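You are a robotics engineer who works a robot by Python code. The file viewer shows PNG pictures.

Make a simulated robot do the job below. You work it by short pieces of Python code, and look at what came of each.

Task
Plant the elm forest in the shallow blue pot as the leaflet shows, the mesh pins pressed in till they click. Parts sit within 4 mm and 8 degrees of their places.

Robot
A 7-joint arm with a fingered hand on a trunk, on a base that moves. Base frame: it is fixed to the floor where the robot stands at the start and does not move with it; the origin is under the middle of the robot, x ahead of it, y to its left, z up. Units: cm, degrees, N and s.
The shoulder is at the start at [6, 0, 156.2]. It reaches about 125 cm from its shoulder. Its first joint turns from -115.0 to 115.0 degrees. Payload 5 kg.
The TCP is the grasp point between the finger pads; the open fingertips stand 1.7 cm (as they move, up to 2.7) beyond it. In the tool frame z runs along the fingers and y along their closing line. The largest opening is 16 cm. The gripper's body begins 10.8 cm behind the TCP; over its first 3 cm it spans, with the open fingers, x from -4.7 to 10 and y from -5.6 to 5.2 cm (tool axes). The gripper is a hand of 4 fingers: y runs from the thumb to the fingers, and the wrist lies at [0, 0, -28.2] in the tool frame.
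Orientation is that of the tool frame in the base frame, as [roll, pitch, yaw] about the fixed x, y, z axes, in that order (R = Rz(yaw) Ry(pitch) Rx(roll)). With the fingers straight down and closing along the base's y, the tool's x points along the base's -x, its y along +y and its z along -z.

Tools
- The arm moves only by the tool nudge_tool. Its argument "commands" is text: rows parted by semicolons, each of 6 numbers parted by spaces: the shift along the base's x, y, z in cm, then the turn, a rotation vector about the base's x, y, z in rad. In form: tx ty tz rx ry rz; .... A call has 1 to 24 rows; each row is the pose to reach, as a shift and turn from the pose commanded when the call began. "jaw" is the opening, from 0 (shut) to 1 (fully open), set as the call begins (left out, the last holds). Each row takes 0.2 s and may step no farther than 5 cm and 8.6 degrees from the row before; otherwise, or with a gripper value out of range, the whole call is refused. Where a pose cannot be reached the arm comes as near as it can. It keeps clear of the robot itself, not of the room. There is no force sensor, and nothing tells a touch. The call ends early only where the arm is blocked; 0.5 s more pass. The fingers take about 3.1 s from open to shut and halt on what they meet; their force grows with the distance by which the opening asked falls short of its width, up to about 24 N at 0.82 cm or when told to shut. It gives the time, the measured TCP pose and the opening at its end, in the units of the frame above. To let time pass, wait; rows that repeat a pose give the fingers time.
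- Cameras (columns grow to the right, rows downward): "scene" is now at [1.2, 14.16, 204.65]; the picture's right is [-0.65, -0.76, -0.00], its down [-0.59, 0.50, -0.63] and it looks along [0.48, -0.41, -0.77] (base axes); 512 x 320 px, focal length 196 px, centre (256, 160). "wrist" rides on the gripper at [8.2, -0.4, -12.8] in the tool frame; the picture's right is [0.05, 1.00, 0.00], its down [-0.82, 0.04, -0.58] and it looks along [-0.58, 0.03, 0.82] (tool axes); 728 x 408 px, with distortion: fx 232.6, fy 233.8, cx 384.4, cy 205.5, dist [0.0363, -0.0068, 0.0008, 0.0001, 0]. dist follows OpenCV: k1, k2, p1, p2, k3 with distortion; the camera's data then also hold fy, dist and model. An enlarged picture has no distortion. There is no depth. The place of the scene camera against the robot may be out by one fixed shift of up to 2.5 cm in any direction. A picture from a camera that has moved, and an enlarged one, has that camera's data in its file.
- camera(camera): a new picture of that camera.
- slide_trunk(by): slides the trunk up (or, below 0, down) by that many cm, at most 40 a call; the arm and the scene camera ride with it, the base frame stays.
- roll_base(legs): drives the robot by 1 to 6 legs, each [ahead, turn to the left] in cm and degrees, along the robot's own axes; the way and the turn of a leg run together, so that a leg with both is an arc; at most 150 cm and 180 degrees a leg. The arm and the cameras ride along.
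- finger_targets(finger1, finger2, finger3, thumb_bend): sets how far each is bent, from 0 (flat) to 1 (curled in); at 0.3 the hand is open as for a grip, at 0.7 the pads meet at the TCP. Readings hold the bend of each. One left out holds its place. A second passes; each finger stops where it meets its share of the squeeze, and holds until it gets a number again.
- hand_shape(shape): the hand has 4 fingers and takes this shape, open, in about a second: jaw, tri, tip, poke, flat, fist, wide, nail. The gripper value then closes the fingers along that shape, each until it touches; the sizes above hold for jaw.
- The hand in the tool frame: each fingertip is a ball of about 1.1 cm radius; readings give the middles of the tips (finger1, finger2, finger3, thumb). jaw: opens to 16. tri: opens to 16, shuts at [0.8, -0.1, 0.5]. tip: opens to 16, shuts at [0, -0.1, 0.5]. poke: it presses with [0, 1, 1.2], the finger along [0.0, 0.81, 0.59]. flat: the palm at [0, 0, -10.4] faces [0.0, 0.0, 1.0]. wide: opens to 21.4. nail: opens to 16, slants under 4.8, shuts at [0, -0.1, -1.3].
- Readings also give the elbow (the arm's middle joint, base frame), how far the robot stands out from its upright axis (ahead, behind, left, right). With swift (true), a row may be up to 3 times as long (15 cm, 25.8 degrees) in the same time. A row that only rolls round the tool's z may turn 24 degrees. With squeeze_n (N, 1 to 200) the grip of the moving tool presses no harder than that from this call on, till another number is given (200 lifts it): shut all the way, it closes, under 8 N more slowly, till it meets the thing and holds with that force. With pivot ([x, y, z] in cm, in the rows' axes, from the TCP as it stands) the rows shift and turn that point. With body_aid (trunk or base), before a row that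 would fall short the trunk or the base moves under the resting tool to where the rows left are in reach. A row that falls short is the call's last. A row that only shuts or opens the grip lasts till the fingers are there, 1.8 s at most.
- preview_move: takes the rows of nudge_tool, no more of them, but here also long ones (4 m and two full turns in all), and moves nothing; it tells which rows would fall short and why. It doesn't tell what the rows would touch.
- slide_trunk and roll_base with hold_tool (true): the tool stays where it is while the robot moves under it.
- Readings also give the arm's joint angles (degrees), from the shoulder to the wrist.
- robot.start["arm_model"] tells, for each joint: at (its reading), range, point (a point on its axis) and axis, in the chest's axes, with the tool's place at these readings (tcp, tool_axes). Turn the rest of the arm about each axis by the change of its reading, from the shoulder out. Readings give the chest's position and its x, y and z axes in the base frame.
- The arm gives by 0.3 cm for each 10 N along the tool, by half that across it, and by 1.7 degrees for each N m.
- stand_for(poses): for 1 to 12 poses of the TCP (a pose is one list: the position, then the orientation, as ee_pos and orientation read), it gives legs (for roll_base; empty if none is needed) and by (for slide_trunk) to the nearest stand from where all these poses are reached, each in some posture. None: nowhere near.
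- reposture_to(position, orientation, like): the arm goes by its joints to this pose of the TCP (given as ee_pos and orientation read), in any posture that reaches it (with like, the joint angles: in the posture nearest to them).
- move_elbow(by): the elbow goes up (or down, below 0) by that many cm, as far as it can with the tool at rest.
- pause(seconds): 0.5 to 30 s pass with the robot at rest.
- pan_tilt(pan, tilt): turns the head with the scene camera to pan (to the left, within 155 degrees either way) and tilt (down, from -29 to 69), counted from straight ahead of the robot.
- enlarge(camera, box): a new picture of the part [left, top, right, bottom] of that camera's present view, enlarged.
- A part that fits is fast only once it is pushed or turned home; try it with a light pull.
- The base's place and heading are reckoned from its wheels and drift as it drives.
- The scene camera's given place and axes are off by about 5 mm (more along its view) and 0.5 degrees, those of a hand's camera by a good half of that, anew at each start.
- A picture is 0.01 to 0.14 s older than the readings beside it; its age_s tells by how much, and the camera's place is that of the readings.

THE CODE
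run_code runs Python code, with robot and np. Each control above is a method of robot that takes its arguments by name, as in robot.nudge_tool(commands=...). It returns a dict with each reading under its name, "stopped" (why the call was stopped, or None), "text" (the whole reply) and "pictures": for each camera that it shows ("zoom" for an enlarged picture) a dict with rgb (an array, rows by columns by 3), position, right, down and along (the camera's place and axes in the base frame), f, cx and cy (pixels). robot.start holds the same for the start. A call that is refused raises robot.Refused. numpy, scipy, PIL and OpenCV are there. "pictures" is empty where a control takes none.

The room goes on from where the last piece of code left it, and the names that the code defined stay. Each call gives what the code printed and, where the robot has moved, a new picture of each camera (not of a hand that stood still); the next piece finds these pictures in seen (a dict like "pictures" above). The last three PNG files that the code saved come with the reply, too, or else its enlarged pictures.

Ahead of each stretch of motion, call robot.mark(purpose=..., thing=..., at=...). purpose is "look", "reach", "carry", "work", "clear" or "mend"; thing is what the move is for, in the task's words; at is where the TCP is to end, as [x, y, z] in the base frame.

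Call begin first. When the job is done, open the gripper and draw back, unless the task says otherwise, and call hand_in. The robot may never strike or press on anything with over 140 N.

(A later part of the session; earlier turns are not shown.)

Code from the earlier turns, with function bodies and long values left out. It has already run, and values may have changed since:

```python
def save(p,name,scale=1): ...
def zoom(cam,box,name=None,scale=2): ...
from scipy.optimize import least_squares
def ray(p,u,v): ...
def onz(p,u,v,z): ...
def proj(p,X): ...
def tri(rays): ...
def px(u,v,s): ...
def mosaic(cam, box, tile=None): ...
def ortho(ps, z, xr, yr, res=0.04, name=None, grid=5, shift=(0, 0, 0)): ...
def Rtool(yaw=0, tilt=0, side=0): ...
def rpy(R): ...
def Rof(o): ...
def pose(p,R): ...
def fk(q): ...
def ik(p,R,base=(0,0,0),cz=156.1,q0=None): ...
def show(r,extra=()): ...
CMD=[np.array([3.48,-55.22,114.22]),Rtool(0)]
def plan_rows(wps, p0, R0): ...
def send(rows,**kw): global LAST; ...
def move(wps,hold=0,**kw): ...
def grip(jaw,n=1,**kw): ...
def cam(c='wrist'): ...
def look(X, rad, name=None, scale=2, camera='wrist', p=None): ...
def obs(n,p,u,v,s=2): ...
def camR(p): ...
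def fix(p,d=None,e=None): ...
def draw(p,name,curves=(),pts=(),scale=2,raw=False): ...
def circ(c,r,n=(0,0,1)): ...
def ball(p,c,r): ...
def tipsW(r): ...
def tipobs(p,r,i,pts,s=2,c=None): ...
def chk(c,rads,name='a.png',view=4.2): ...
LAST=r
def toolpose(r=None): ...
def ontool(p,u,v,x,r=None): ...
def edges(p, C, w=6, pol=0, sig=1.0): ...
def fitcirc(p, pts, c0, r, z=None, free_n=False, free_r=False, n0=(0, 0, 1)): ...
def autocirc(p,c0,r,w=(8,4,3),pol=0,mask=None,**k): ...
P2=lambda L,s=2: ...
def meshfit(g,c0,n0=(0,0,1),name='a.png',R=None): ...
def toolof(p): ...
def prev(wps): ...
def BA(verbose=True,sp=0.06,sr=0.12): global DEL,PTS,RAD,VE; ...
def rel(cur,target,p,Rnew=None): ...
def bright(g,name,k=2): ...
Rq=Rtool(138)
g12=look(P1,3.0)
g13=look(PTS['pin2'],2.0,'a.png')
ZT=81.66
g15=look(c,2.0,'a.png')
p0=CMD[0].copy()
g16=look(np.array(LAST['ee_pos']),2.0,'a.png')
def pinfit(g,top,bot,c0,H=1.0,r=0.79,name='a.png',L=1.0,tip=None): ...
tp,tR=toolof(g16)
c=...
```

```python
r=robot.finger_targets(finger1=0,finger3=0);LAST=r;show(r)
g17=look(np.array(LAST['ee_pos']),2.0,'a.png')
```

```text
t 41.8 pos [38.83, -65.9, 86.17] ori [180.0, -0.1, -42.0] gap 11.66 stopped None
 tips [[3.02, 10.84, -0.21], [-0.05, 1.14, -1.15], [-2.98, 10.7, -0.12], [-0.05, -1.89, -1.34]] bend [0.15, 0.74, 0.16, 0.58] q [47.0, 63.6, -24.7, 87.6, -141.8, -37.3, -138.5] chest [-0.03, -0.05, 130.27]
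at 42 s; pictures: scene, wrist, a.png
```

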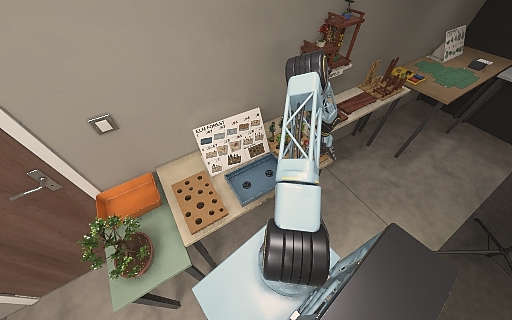

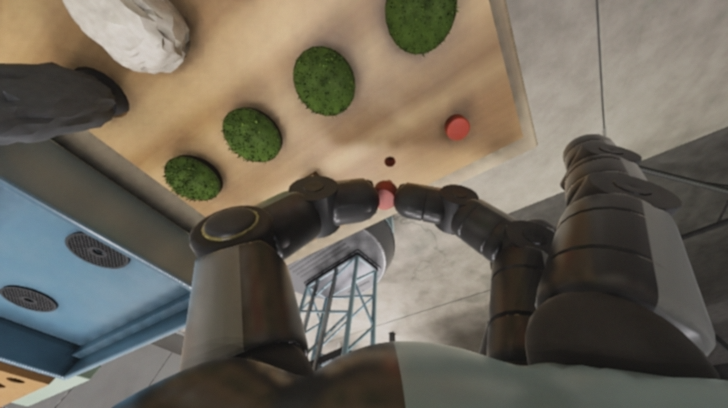

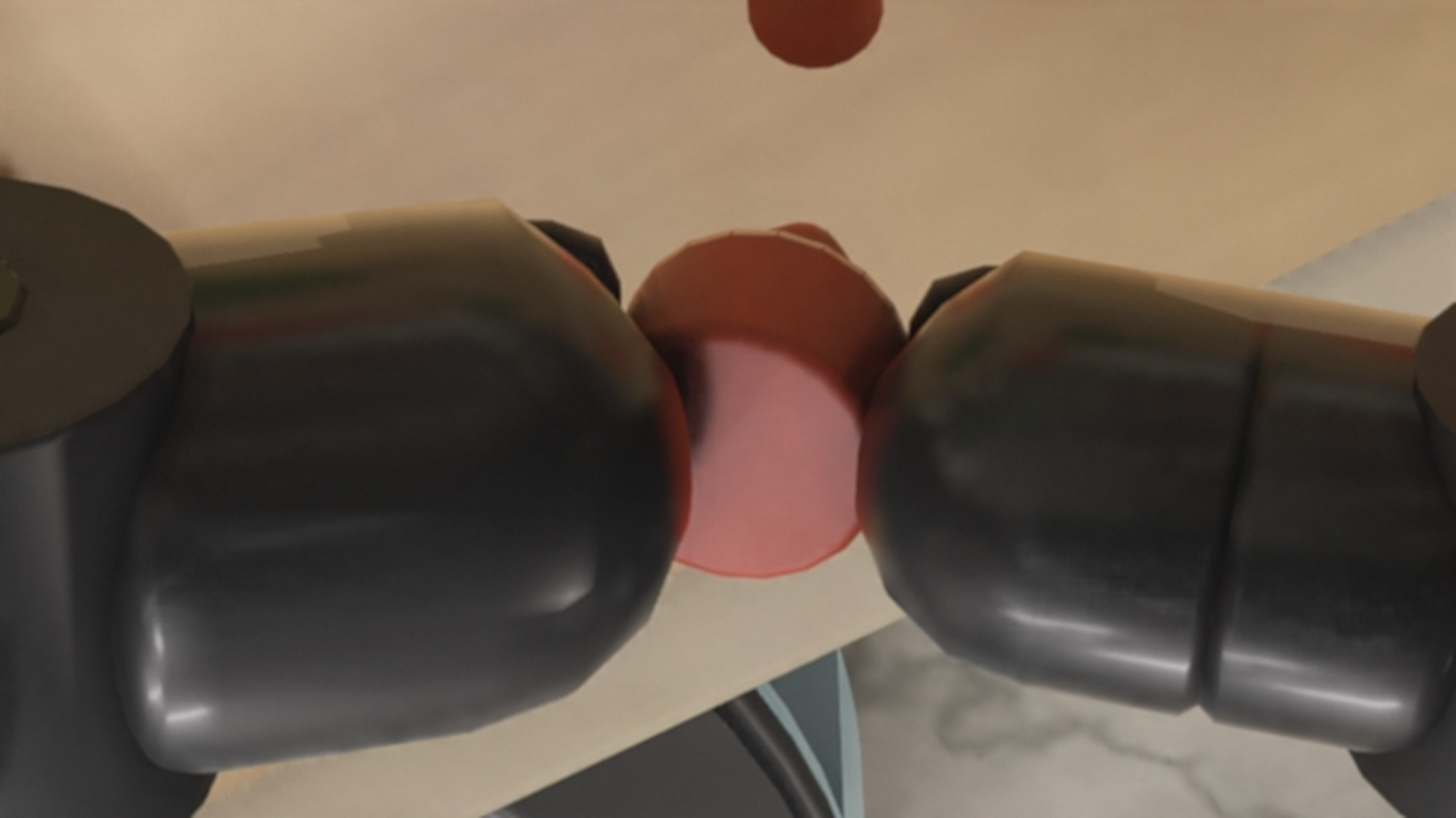

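```python
RL=Rtool(157)
hL=PTS['holeL'].copy()
r=move([([39.5,-60,88.5],Rtool(140),3.5,1),([41,-45,88.8],Rtool(146),4.5,1),([50,-24,88.5],Rtool(155),4.5,1),([hL[0],hL[1],85.2],RL,2.2)],hold=1)
g18=look(np.array(LAST['ee_pos'])+[0,0,-1.8],2.8,'a.png')
```

```text
t 45.1 pos [51.99, -20.81, 85.02] ori [-179.9, 0.1, -22.9] gap 11.86 stopped None
 tips [[2.91, 11.12, -0.35], [-0.05, 1.14, -1.15], [-2.99, 10.78, -0.11], [-0.05, -1.89, -1.34]] bend [0.14, 0.74, 0.15, 0.58] q [16.7, 51.0, -8.4, 123.2, -132.6, -9.0, -136.1] chest [-0.0, 0.02, 130.3]
 cmd [ 52.19 -20.65  85.2 ] err [-0.2  -0.16 -0.18] [0.13 0.05 0.1 ]
at 45 s; pictures: scene, wrist, a.png
```

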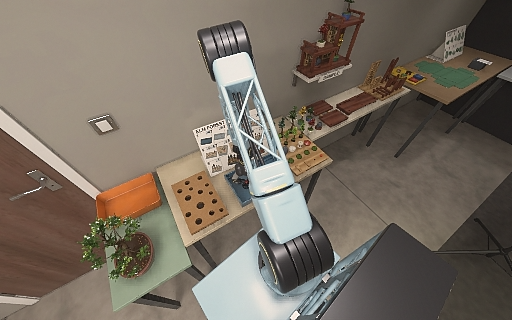

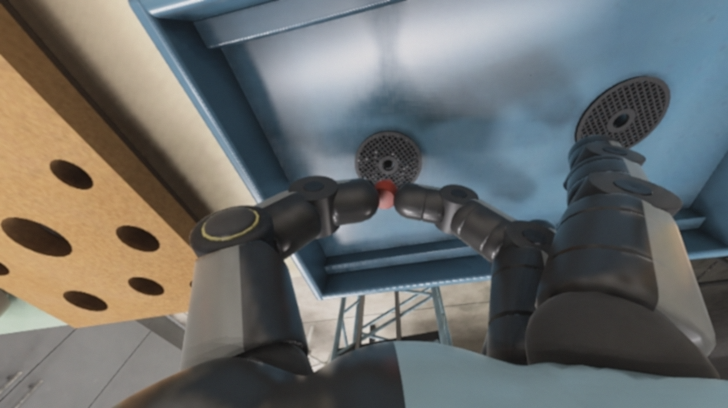

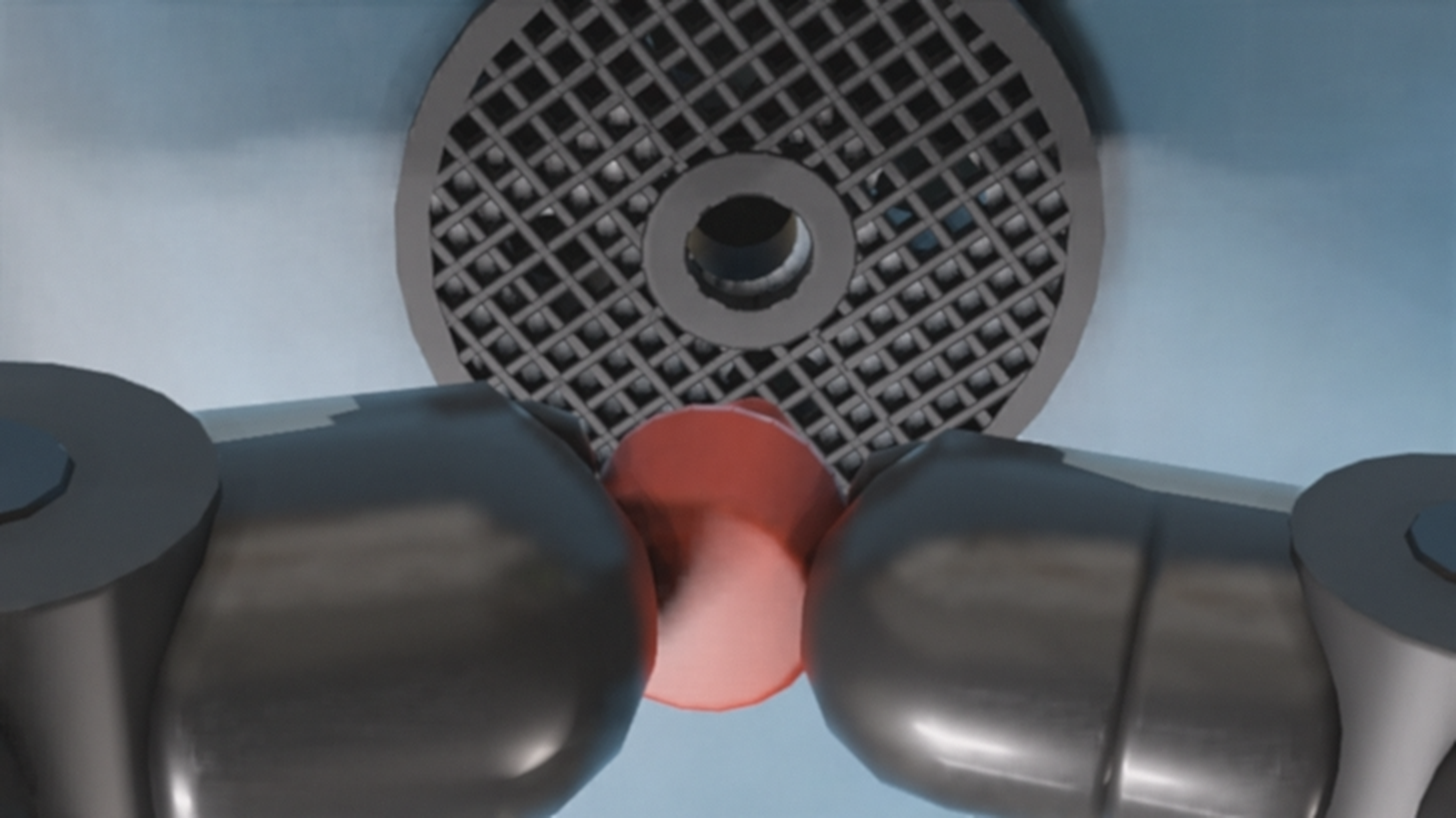

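```python
ZF=81.26;ZM=81.6
obs('meshL',g18,749,250)
tp,tR=toolof(g18)
c,n=pinfit(g18,[(735,517),(775,538),(800,568),(645,695),(680,708),(720,711),(770,698),(803,670)],[(722,403),(680,408),(635,433),(604,470),(775,417),(815,445),(845,490)],tp+tR@[-0.1,-0.45,-0.95],H=0.95,name='b.png',L=0.95)
c,n=pinfit(g17,[(730,337),(785,347),(835,387),(680,562),(720,575),(765,578),(820,564),(860,532)],[(762,231),(712,237),(660,268),(632,310),(825,247),(872,284),(903,327)],toolof(g17)[0]+toolof(g17)[1]@[-0.1,-0.45,-0.95],H=0.95,name=None,L=0.95)
hm=onz(fix(g18),*px(749,250,2),ZM);hp=onz(fix(g18),*px(743,226,2),ZF);print(hm,hp)
o,d=ray(fix(g18),*px(757,398,2));ot,dt=tR.T@(o-tp),tR.T@d
for z in (0.8,1.0,1.2): print('tip near edge',(ot+dt*(z-ot[2])/dt[2]).round(2))
```

```text
top [ 52.088 -20.245  86.071] n [0.017 0.248 0.969] tool c [-0.06 -0.51 -1.01] tool n [-0.084 -0.234 -0.969] res 0.026
top [ 38.89  -65.564  86.986] n [0.11  0.189 0.976] tool c [-0.15 -0.49 -0.92] tool n [-0.045 -0.213 -0.976] res 0.019
[ 52.05793064 -20.64629798  81.6       ] [ 52.0991348  -20.61715708  81.26      ]
tip near edge [ 0.33 -0.12  0.8 ]
tip near edge [ 0.22 -0.11  1.  ]
tip near edge [ 0.11 -0.1   1.2 ]
at 45 s; pictures: b.png
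```

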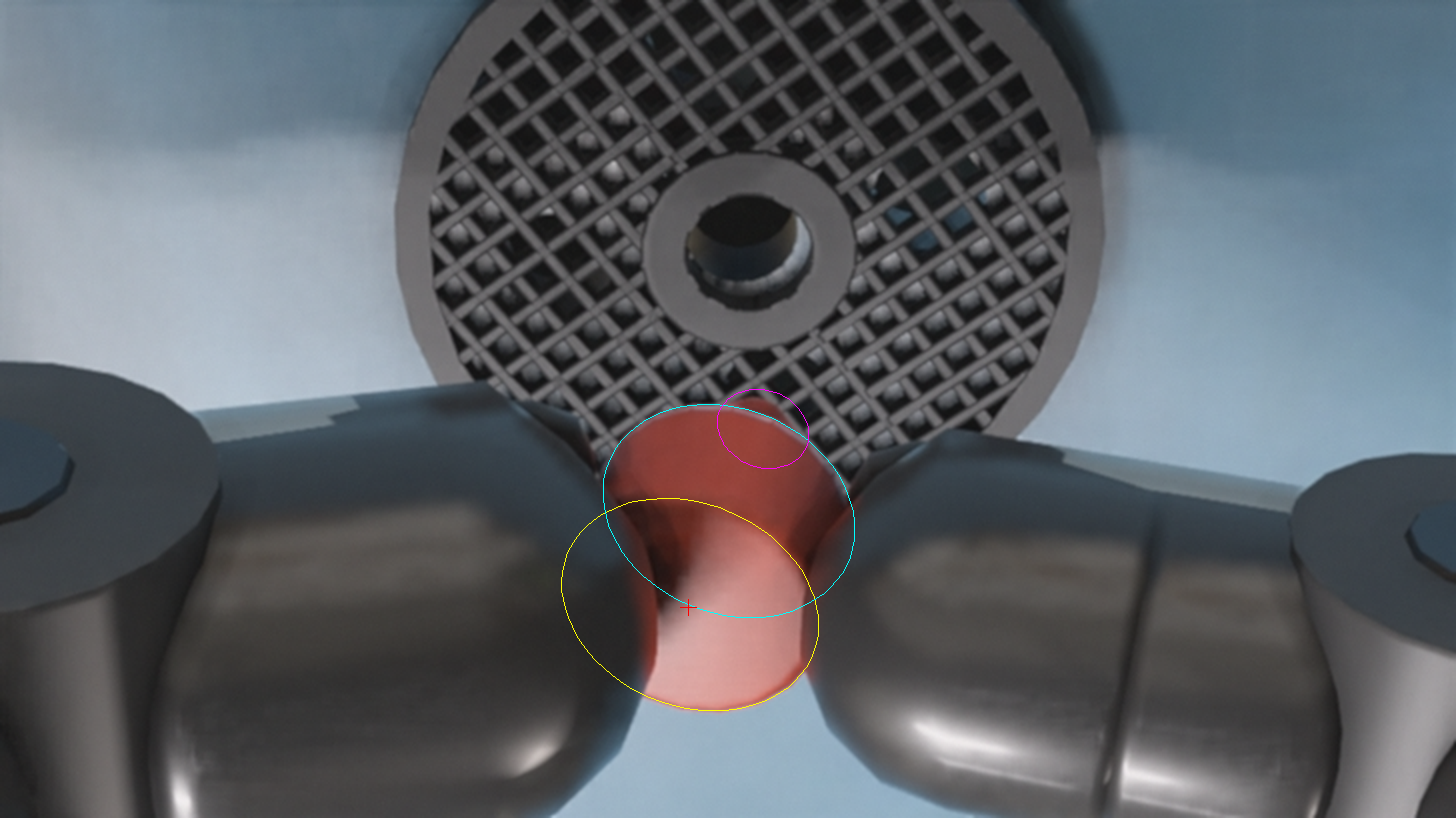

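```python
TIP=np.array([-0.02,-0.09,0.89]);AXT=np.array([0.05,0.215,0.975])
pn,Rn=rel(tp+tR@TIP,[52.08,-20.63,ZM+0.25],g18)
r=move([(pn+[0,0,0.8],Rn,1.6),(pn,Rn,0.4)],hold=1)
g19=look(np.array(LAST['ee_pos'])+[0,0,-1],2.8);tp,tR=toolof(g19)
t=tp+tR@TIP;print('tip',t)
draw(g19,'a.png',[circ([52.06,-20.65,ZM],0.46),circ([52.06,-20.65,ZM],0.777),circ([52.06,-20.65,ZM],2.6),circ(t,0.25,tR@AXT)])
```

```text
t 46.0 pos [52.25, -20.65, 82.79] ori [-179.9, 0.1, -22.9] gap 11.86 stopped None
 tips [[2.91, 11.12, -0.35], [-0.05, 1.14, -1.15], [-2.99, 10.78, -0.11], [-0.05, -1.89, -1.34]] bend [0.14, 0.74, 0.15, 0.58] q [18.6, 53.6, -6.2, 122.0, -132.1, -6.8, -137.1] chest [-0.0, 0.02, 130.3]
 cmd [ 52.31 -20.64  82.88] err [-0.06 -0.01 -0.09] [0.13 0.05 0.1 ]
tip [ 52.08493775 -20.75612457  81.8818166 ]
at 46 s; pictures: scene, wrist, a.png
```

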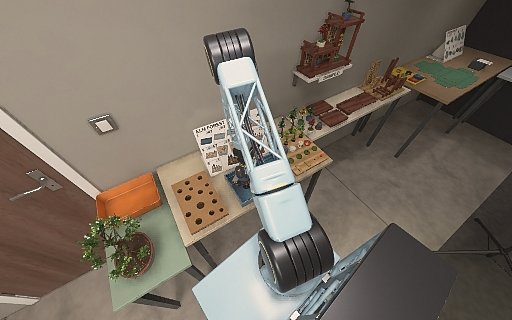

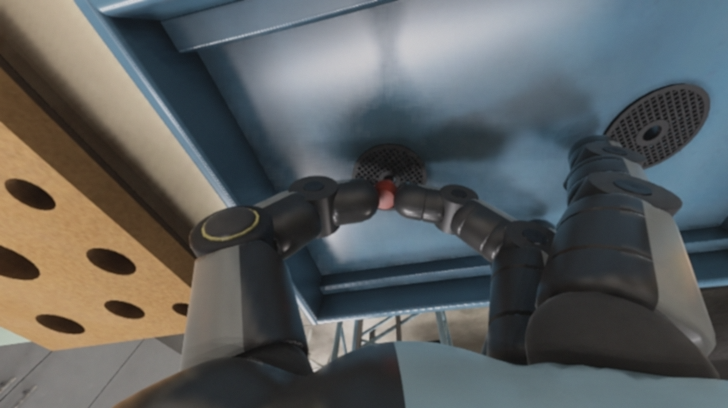

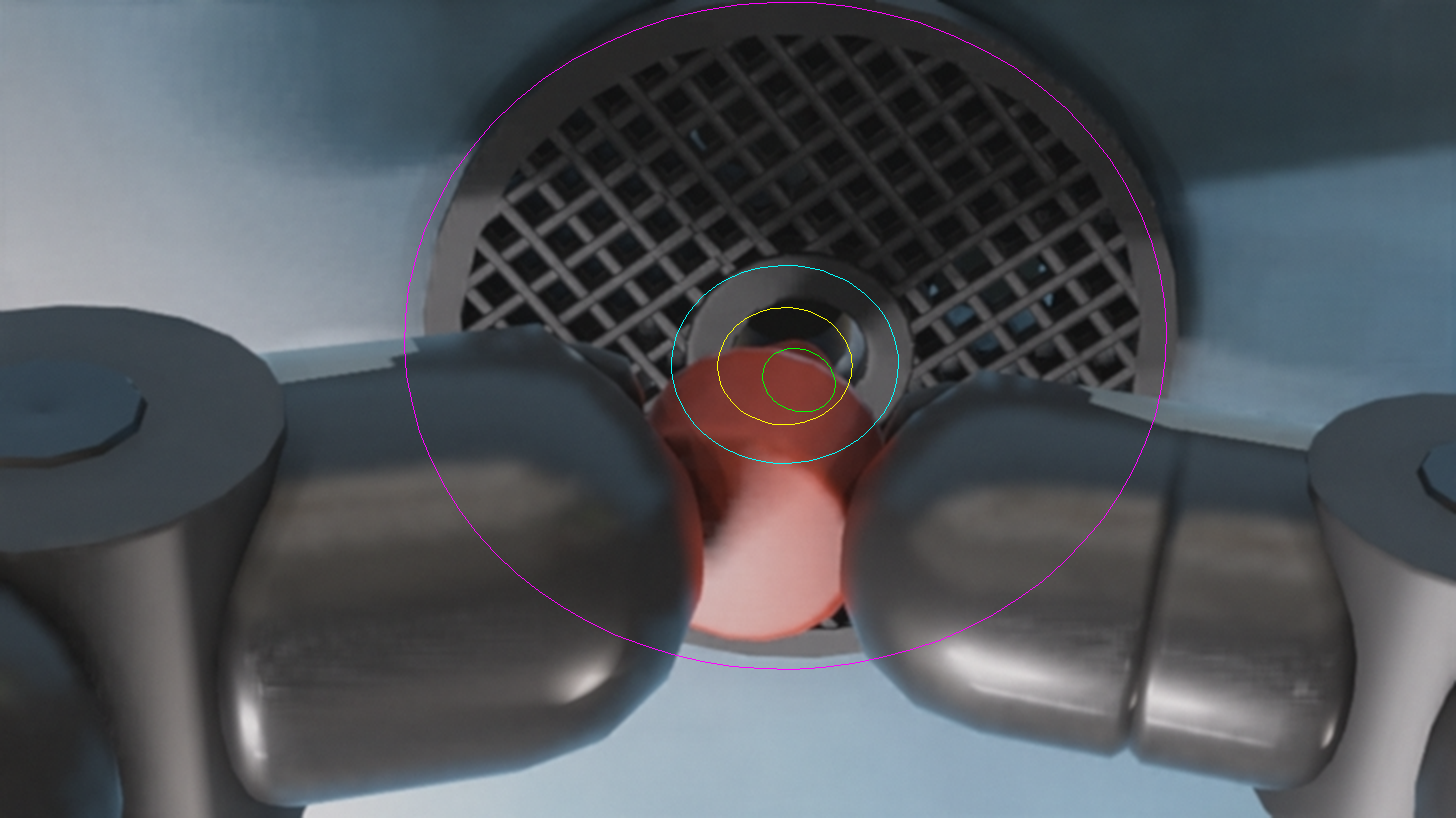

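```python
robot.mark(purpose='work',thing='mesh pin',at=[52.2,-20.75,81.75])
p0=CMD[0].copy();ty=CMD[1][:,1];tx=CMD[1][:,0]
r=send([(p0+[0,0,-d]+s*ty+0.02*tx,CMD[1]) for d,s in ((0.3,0),(0.6,0.02),(0.85,0.07),(1.05,0.12))])
g20=look(np.array(LAST['ee_pos']),2.8,'a.png')
```

```text
t 47.2 pos [52.12, -20.78, 82.04] ori [-179.9, 0.0, -22.9] gap 12.27 stopped None
 tips [[3.02, 11.42, -0.72], [0.06, 1.15, -1.3], [-2.97, 10.87, -0.14], [0.03, -2.02, -1.43]] bend [0.11, 0.74, 0.14, 0.57] q [19.3, 54.6, -5.4, 121.5, -132.0, -6.1, -137.4] chest [-0.02, 0.05, 130.31]
 cmd [ 52.28 -20.75  81.83] err [-0.16 -0.03  0.21] [ 0.09 -0.04  0.1 ]
at 47 s; pictures: scene, wrist, a.png
```

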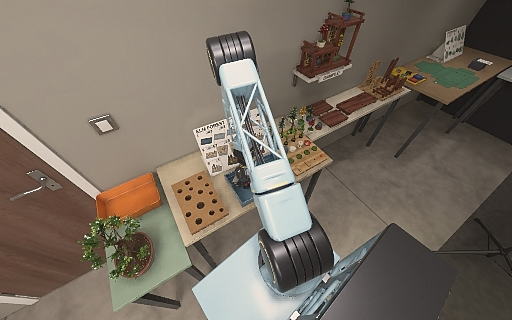

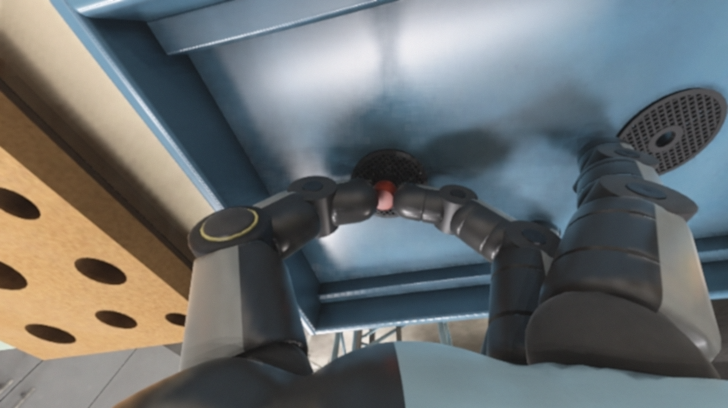

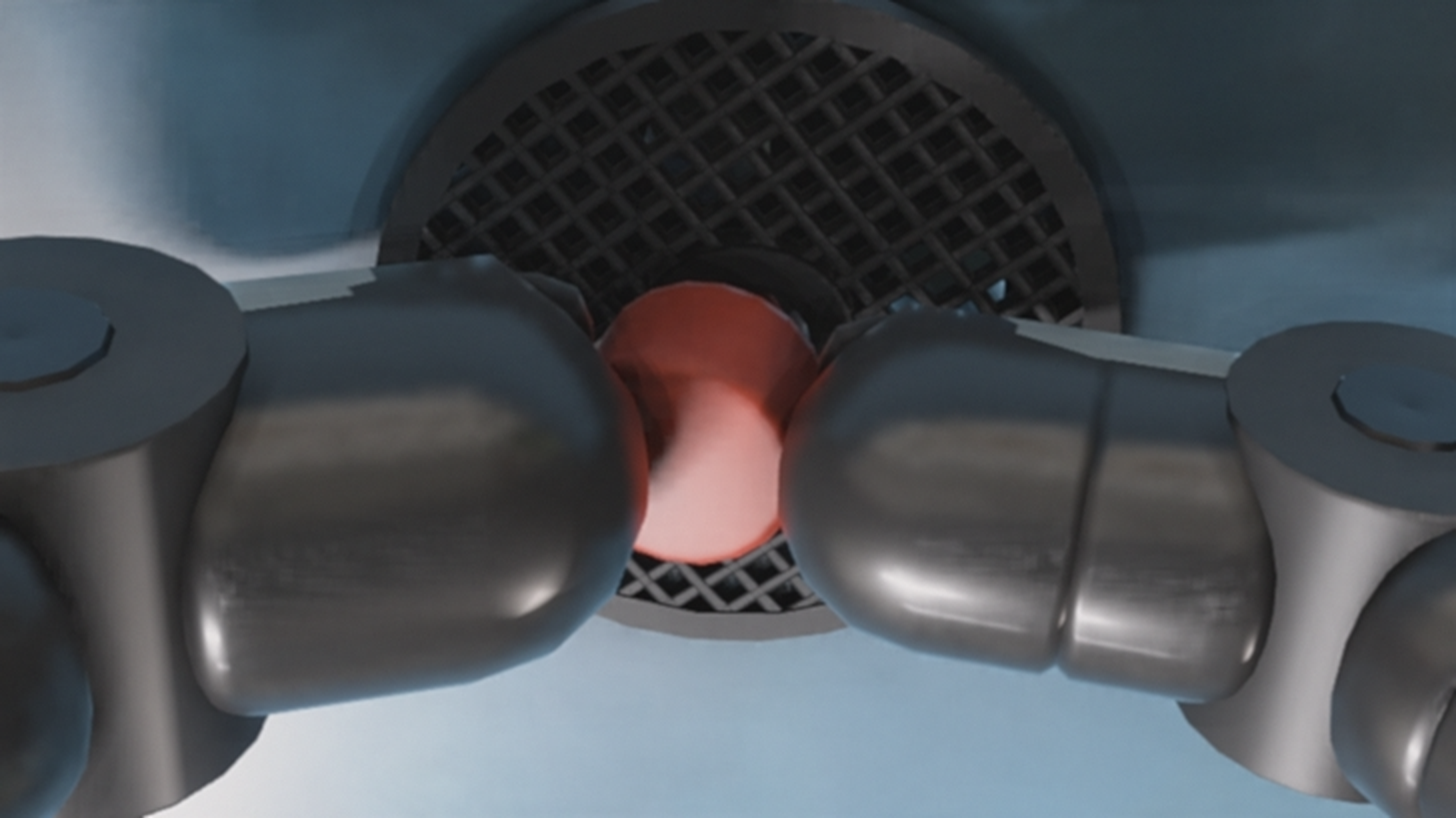

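```python
tp,tR=toolof(g20);print(tp,rpy(tR))
c,n=pinfit(g20,[(712,379),(750,398),(778,432),(637,549),(670,561),(710,564),(750,552),(780,530)],[(700,281),(660,287),(622,313),(598,343),(750,293),(790,320),(817,362)],tp+tR@[-0.1,-0.5,-1.0],H=0.95,name=None,L=0.95)
cm_=fitcirc(g20,P2([(379,260),(392,185),(450,95),(540,22),(905,25),(1020,95),(1090,185),(1118,270),(1118,320),(740,640),(650,630),(820,633)]),[52.06,-20.7,ZM],2.595,z=ZM)
print(cm_, 'tip',c-1.9*n,'head bottom',c-0.95*n)
draw(g20,'a.png',[circ(cm_[0],2.595),circ(cm_[0],0.777),circ(cm_[0],0.46),circ(c-1.9*n,0.25,n),circ(c-.95*n,0.79,n),circ(c,0.77,n)])
bright(look(c,1.0),'b.png',2.5)
```

```text
[ 52.12261686 -20.68107047  82.14399849] [-1.79886832e+02  7.45572776e-02 -2.29526205e+01]
top [ 52.264 -20.136  83.213] n [0.03  0.227 0.973] tool c [-0.08 -0.56 -1.07] tool n [-0.062 -0.223 -0.973] res 0.023
(array([ 52.03122329, -20.52654458,  81.6       ]), array([0., 0., 1.]), 2.595, np.float64(0.009562180959155064)) tip [ 52.2064874  -20.56746615  81.36355736] head bottom [ 52.23523396 -20.35156891  82.28825299]
at 47 s; pictures: a.png, b.png
```

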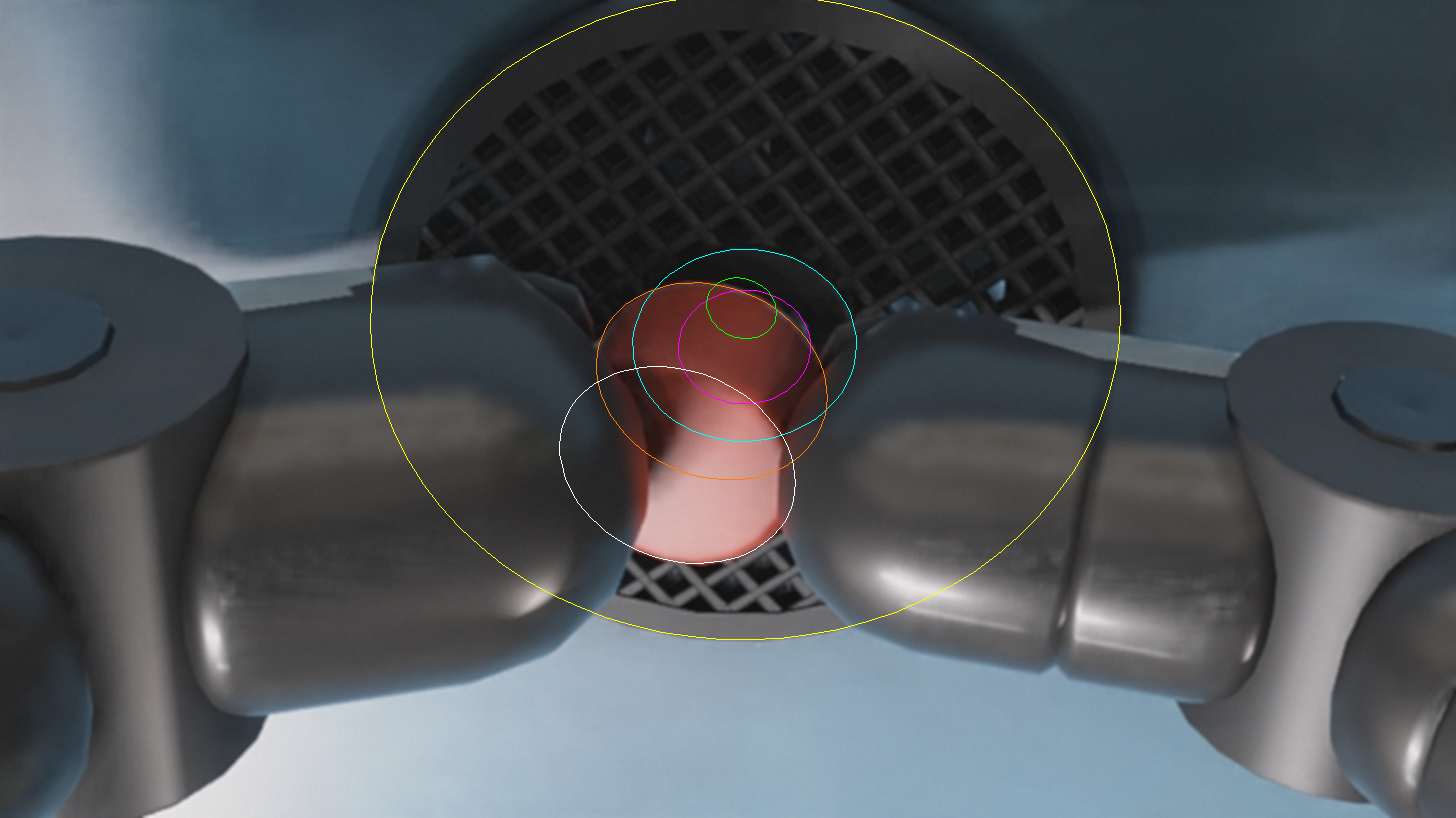

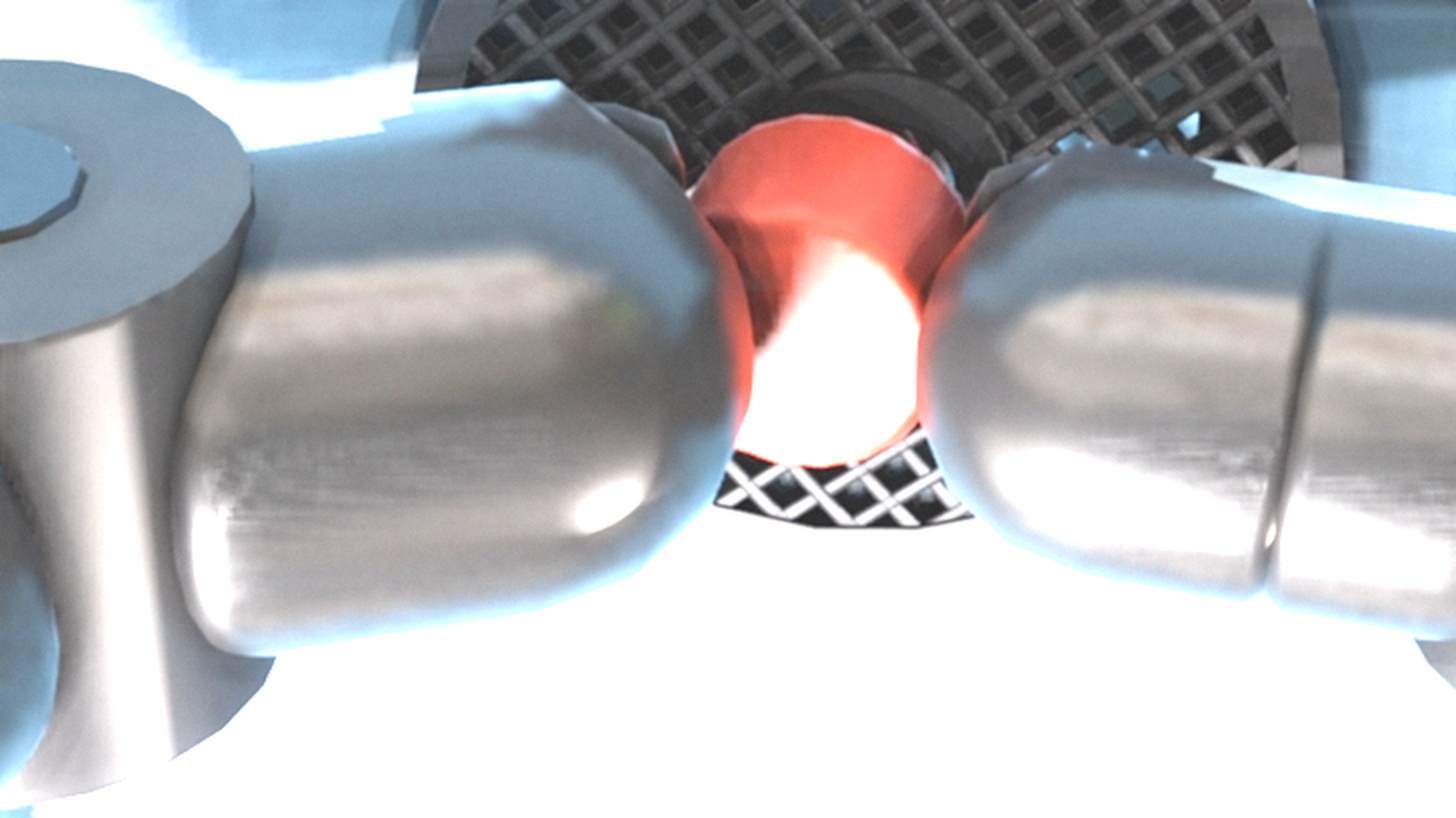

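```python
gR2=look(PTS['meshR'],3.0,'a.png')
BA(False);print(PTS['meshL'],PTS['meshR'],PTS['holeL'],PTS['holeR'])
print(autocirc(gR2,PTS['meshR'],0.777,z=ZM,w=(14,6,3),pol=-1))
```

```text
[ 52.02778658 -20.70057102  81.58629592] [ 49.7411546  -36.28142139  81.58604915] [ 52.18387447 -20.64859526  81.27113814] [ 49.71514801 -36.4477      81.27105265]
(array([ 49.67077502, -36.26377119,  81.6       ]), array([0., 0., 1.]), 0.777, np.float64(0.006280669035870989))
at 47 s; pictures: a.png
```

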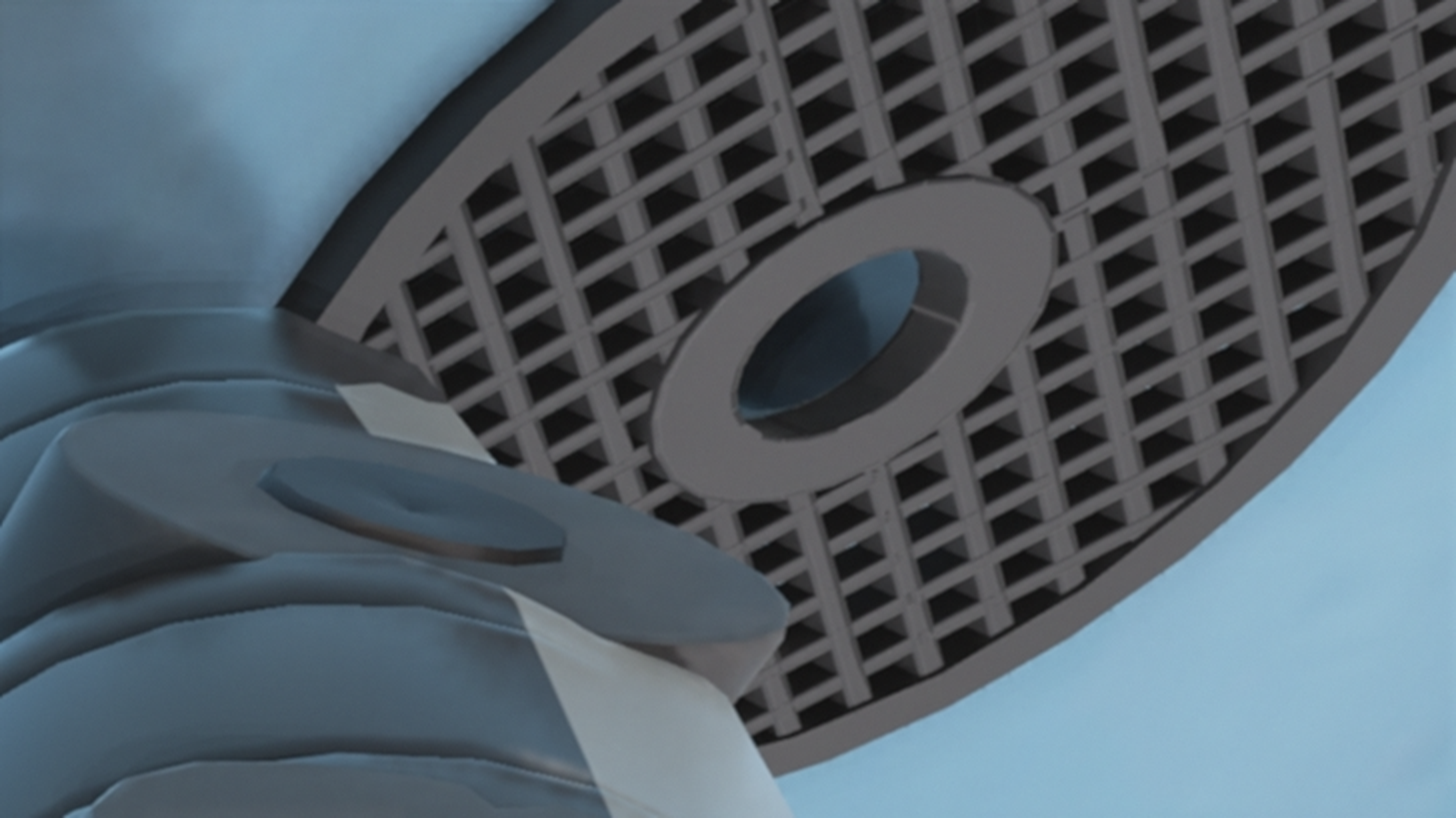

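```python
p0=CMD[0].copy()
r=send([(p0+[0,0,-d]+s*ty,CMD[1]) for d,s in ((0.0,0.15),(0.1,0.28),(0.25,0.36),(0.4,0.4))])
g21=look(np.array(LAST['ee_pos']),2.8,'a.png');print(toolof(g21)[0])
```

```text
t 48.5 pos [52.24, -20.8, 81.82] ori [-179.6, 0.0, -22.9] gap 13.33 stopped None
 tips [[2.96, 12.39, -1.53], [0.02, 0.99, -1.31], [-3.0, 11.51, -0.56], [0.01, -2.07, -1.46]] bend [0.02, 0.75, 0.1, 0.56] q [20.0, 54.7, -5.0, 121.3, -132.1, -6.1, -137.7] chest [0.01, 0.01, 130.35]
 cmd [ 52.12 -21.12  81.43] err [0.12 0.32 0.39] [ 0.37 -0.16  0.1 ]
[ 51.96481377 -21.03888162  81.8275586 ]
at 48 s; pictures: scene, wrist, a.png
```

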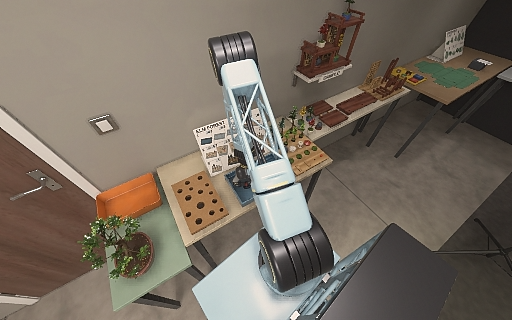

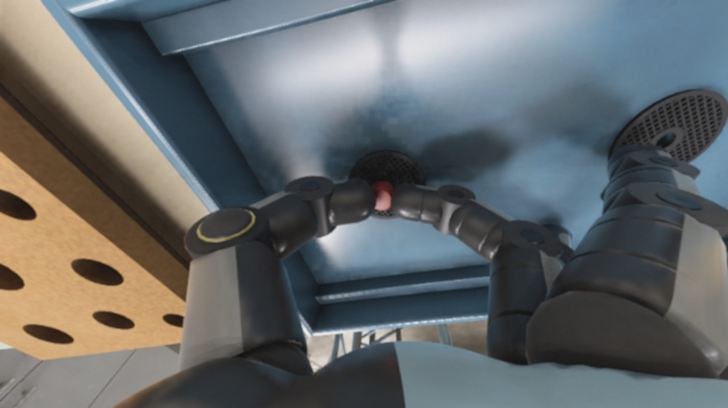

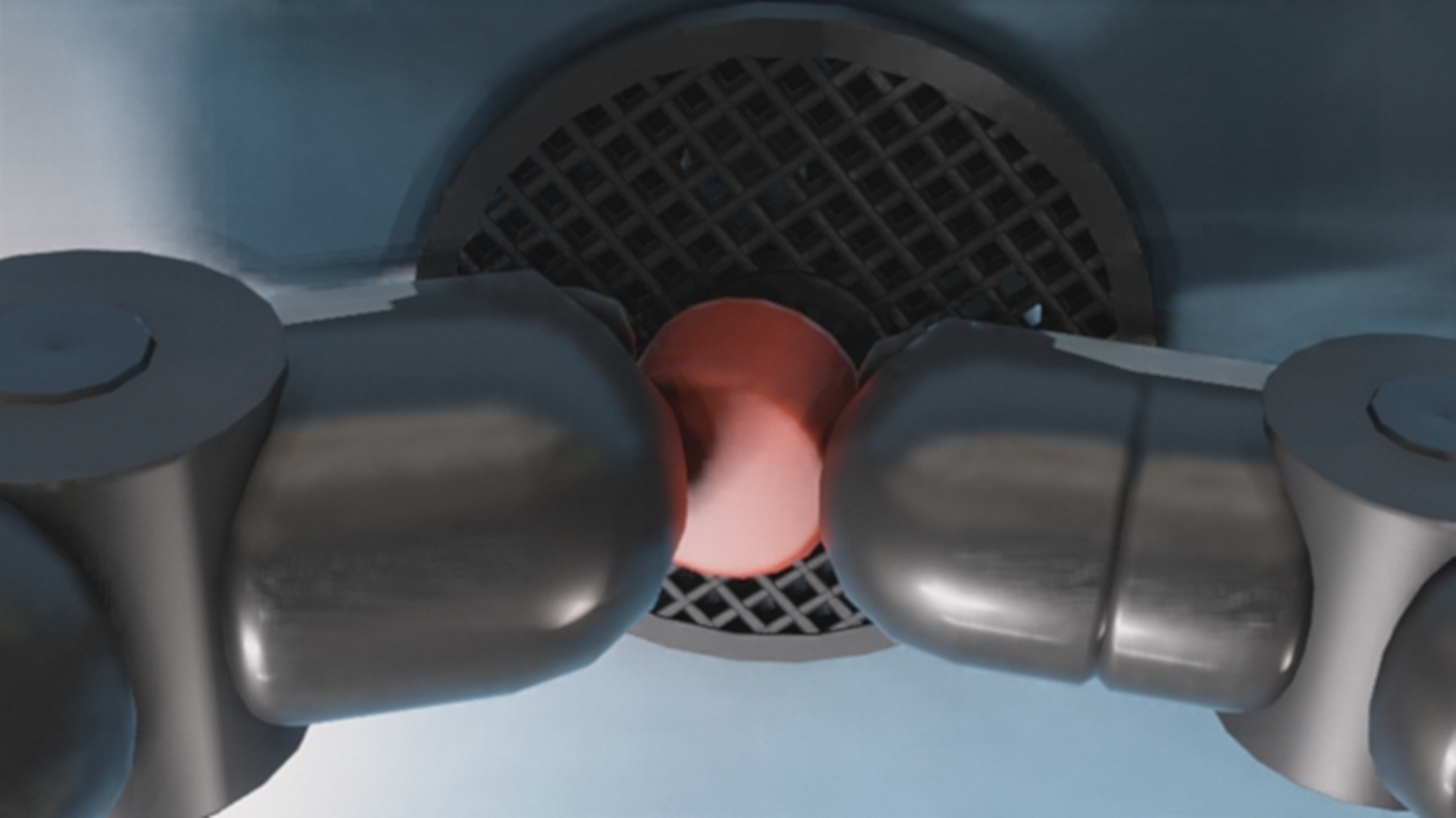

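```python
tp,tR=toolof(g21)
c,n=pinfit(g21,[(745,392),(790,411),(818,445),(673,562),(705,574),(745,578),(790,566),(820,543)],[(738,297),(700,303),(662,328),(638,358),(790,310),(830,337),(857,378)],tp+tR@[-0.1,-0.65,-1.1],H=0.95,name=None,L=0.95)
cm_=fitcirc(g21,P2([(416,275),(435,205),(500,110),(600,45),(780,15),(945,45),(1060,115),(1130,205),(1155,300),(1155,335),(780,661),(680,651),(860,654)]),[52.06,-20.7,ZM],2.595,z=ZM)
print(cm_, 'tip',c-1.9*n,'head bottom',c-0.95*n)
gR2=look(PTS['meshR'],3.0);print(autocirc(gR2,PTS['meshR'],0.777,z=ZM,w=(14,6,3),pol=-1))
draw(g21,'a.png',[circ(cm_[0],2.595),circ(cm_[0],0.777),circ(cm_[0],0.46),circ(c-1.9*n,0.25,n),circ(c-.95*n,0.79,n),circ(c,0.77,n)])
s_=robot.camera(camera='scene')['pictures']['scene'];print(proj(s_,c))
look(c,5,'b.png',3,camera='scene');None
```

```text
top [ 52.157 -20.391  82.975] n [0.025 0.204 0.979] tool c [-0.08 -0.68 -1.14] tool n [-0.057 -0.202 -0.978] res 0.021
(array([ 52.0489726 , -20.76030685,  81.6       ]), array([0., 0., 1.]), 2.595, np.float64(0.01800847795973226)) tip [ 52.10989312 -20.77802714  81.11545317] head bottom [ 52.13341328 -20.58449709  82.04523428]
(array([ 49.64621521, -36.34301396,  81.6       ]), array([0., 0., 1.]), 0.777, np.float64(0.009468638199207957))
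[244.48867626 183.17039846]
at 48 s; pictures: a.png, b.png
```

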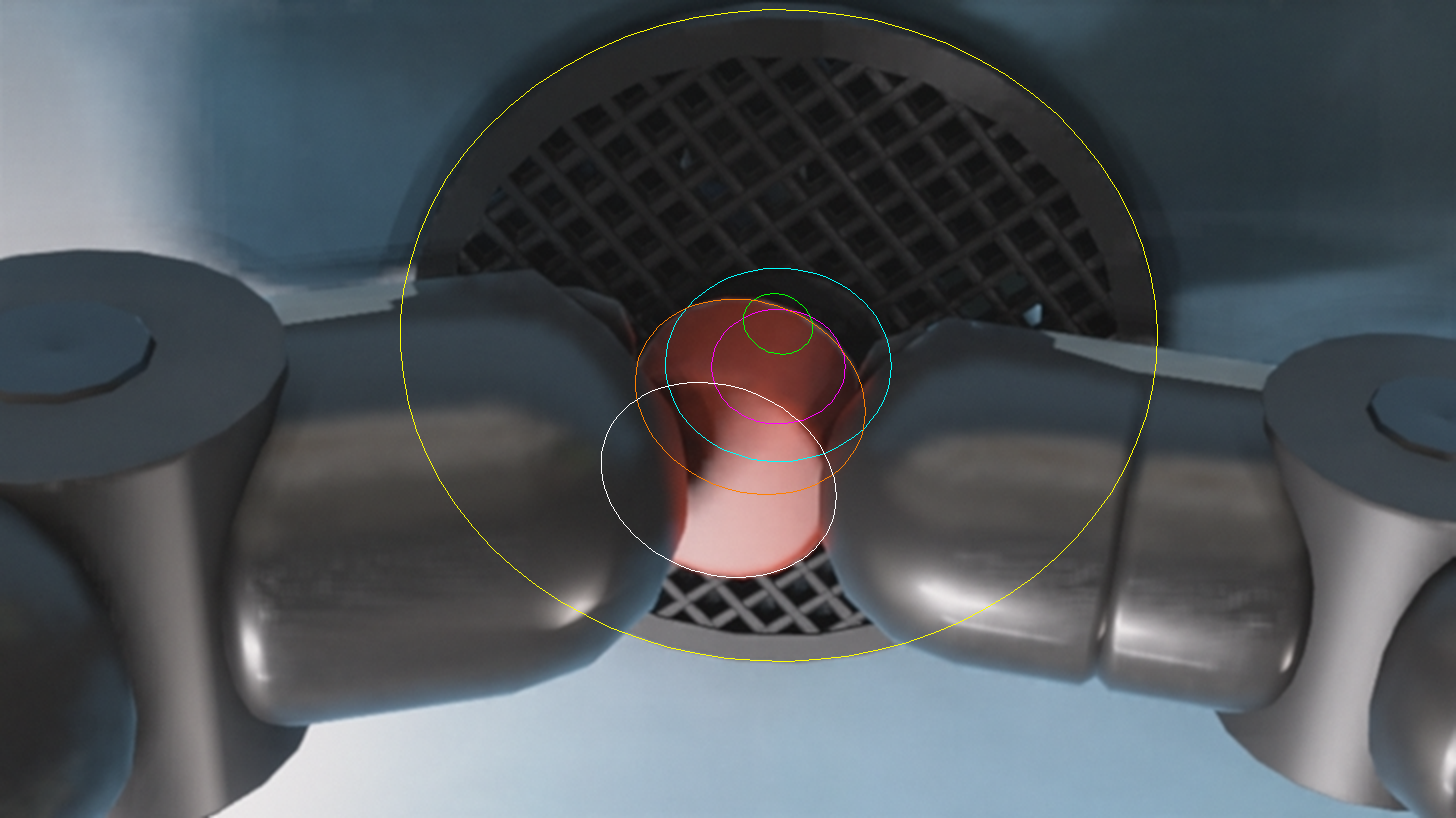

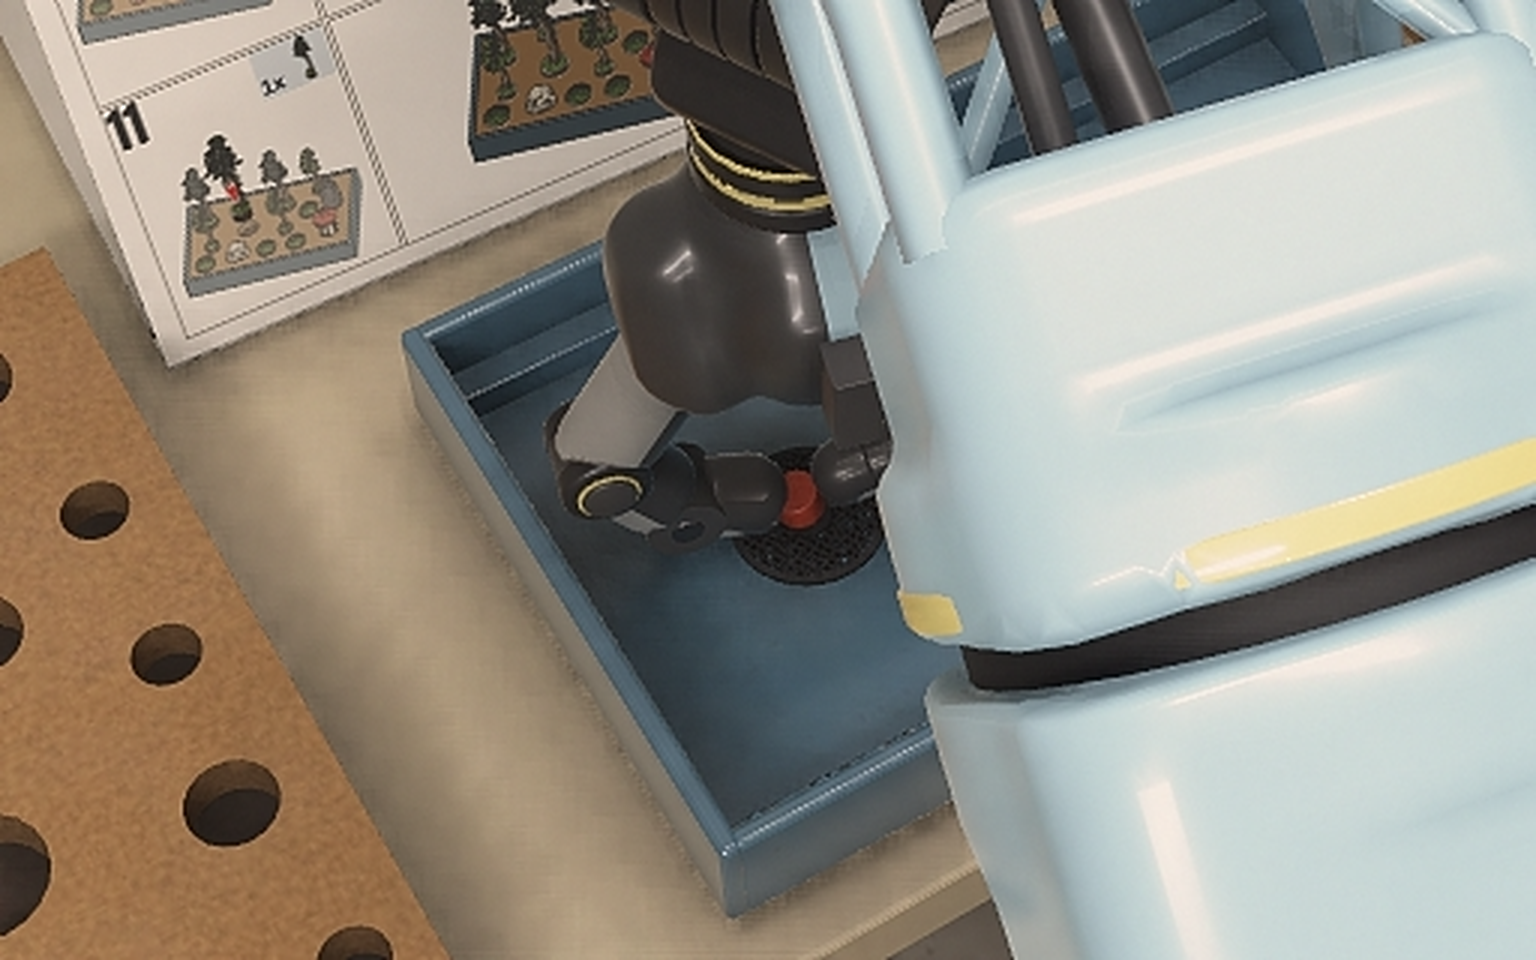

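```python
p0=CMD[0].copy()+[0,0,0.4]-0.12*ty
r=send([(p0,CMD[1]),(p0,CMD[1]),(p0+[0,0,0.3],CMD[1]),(p0+[0,0,1.2],CMD[1]),(p0+[0,0,2.2],CMD[1])],jaw=3.0/16)
g22=look([52.1,-20.7,82.5],1.5,'a.png')
look([52.1,-20.7,82.5],5,'b.png',3,camera='scene');None
```

```text
t 50.0 pos [52.16, -21.01, 84.15] ori [-179.8, 0.0, -22.9] gap 3.0 stopped None
 tips [[3.02, 12.37, -1.4], [-0.02, 2.62, -1.19], [-3.03, 12.44, -1.41], [0.06, -2.82, -1.32]] bend [0.02, 0.68, 0.02, 0.52] q [17.9, 52.2, -7.4, 122.5, -132.4, -8.1, -136.8] chest [-0.01, 0.01, 130.25]
 cmd [ 52.17 -21.01  84.03] err [-0.01  0.    0.12] [ 0.18 -0.08  0.1 ]
at 50 s; pictures: scene, wrist, a.png, b.png
```

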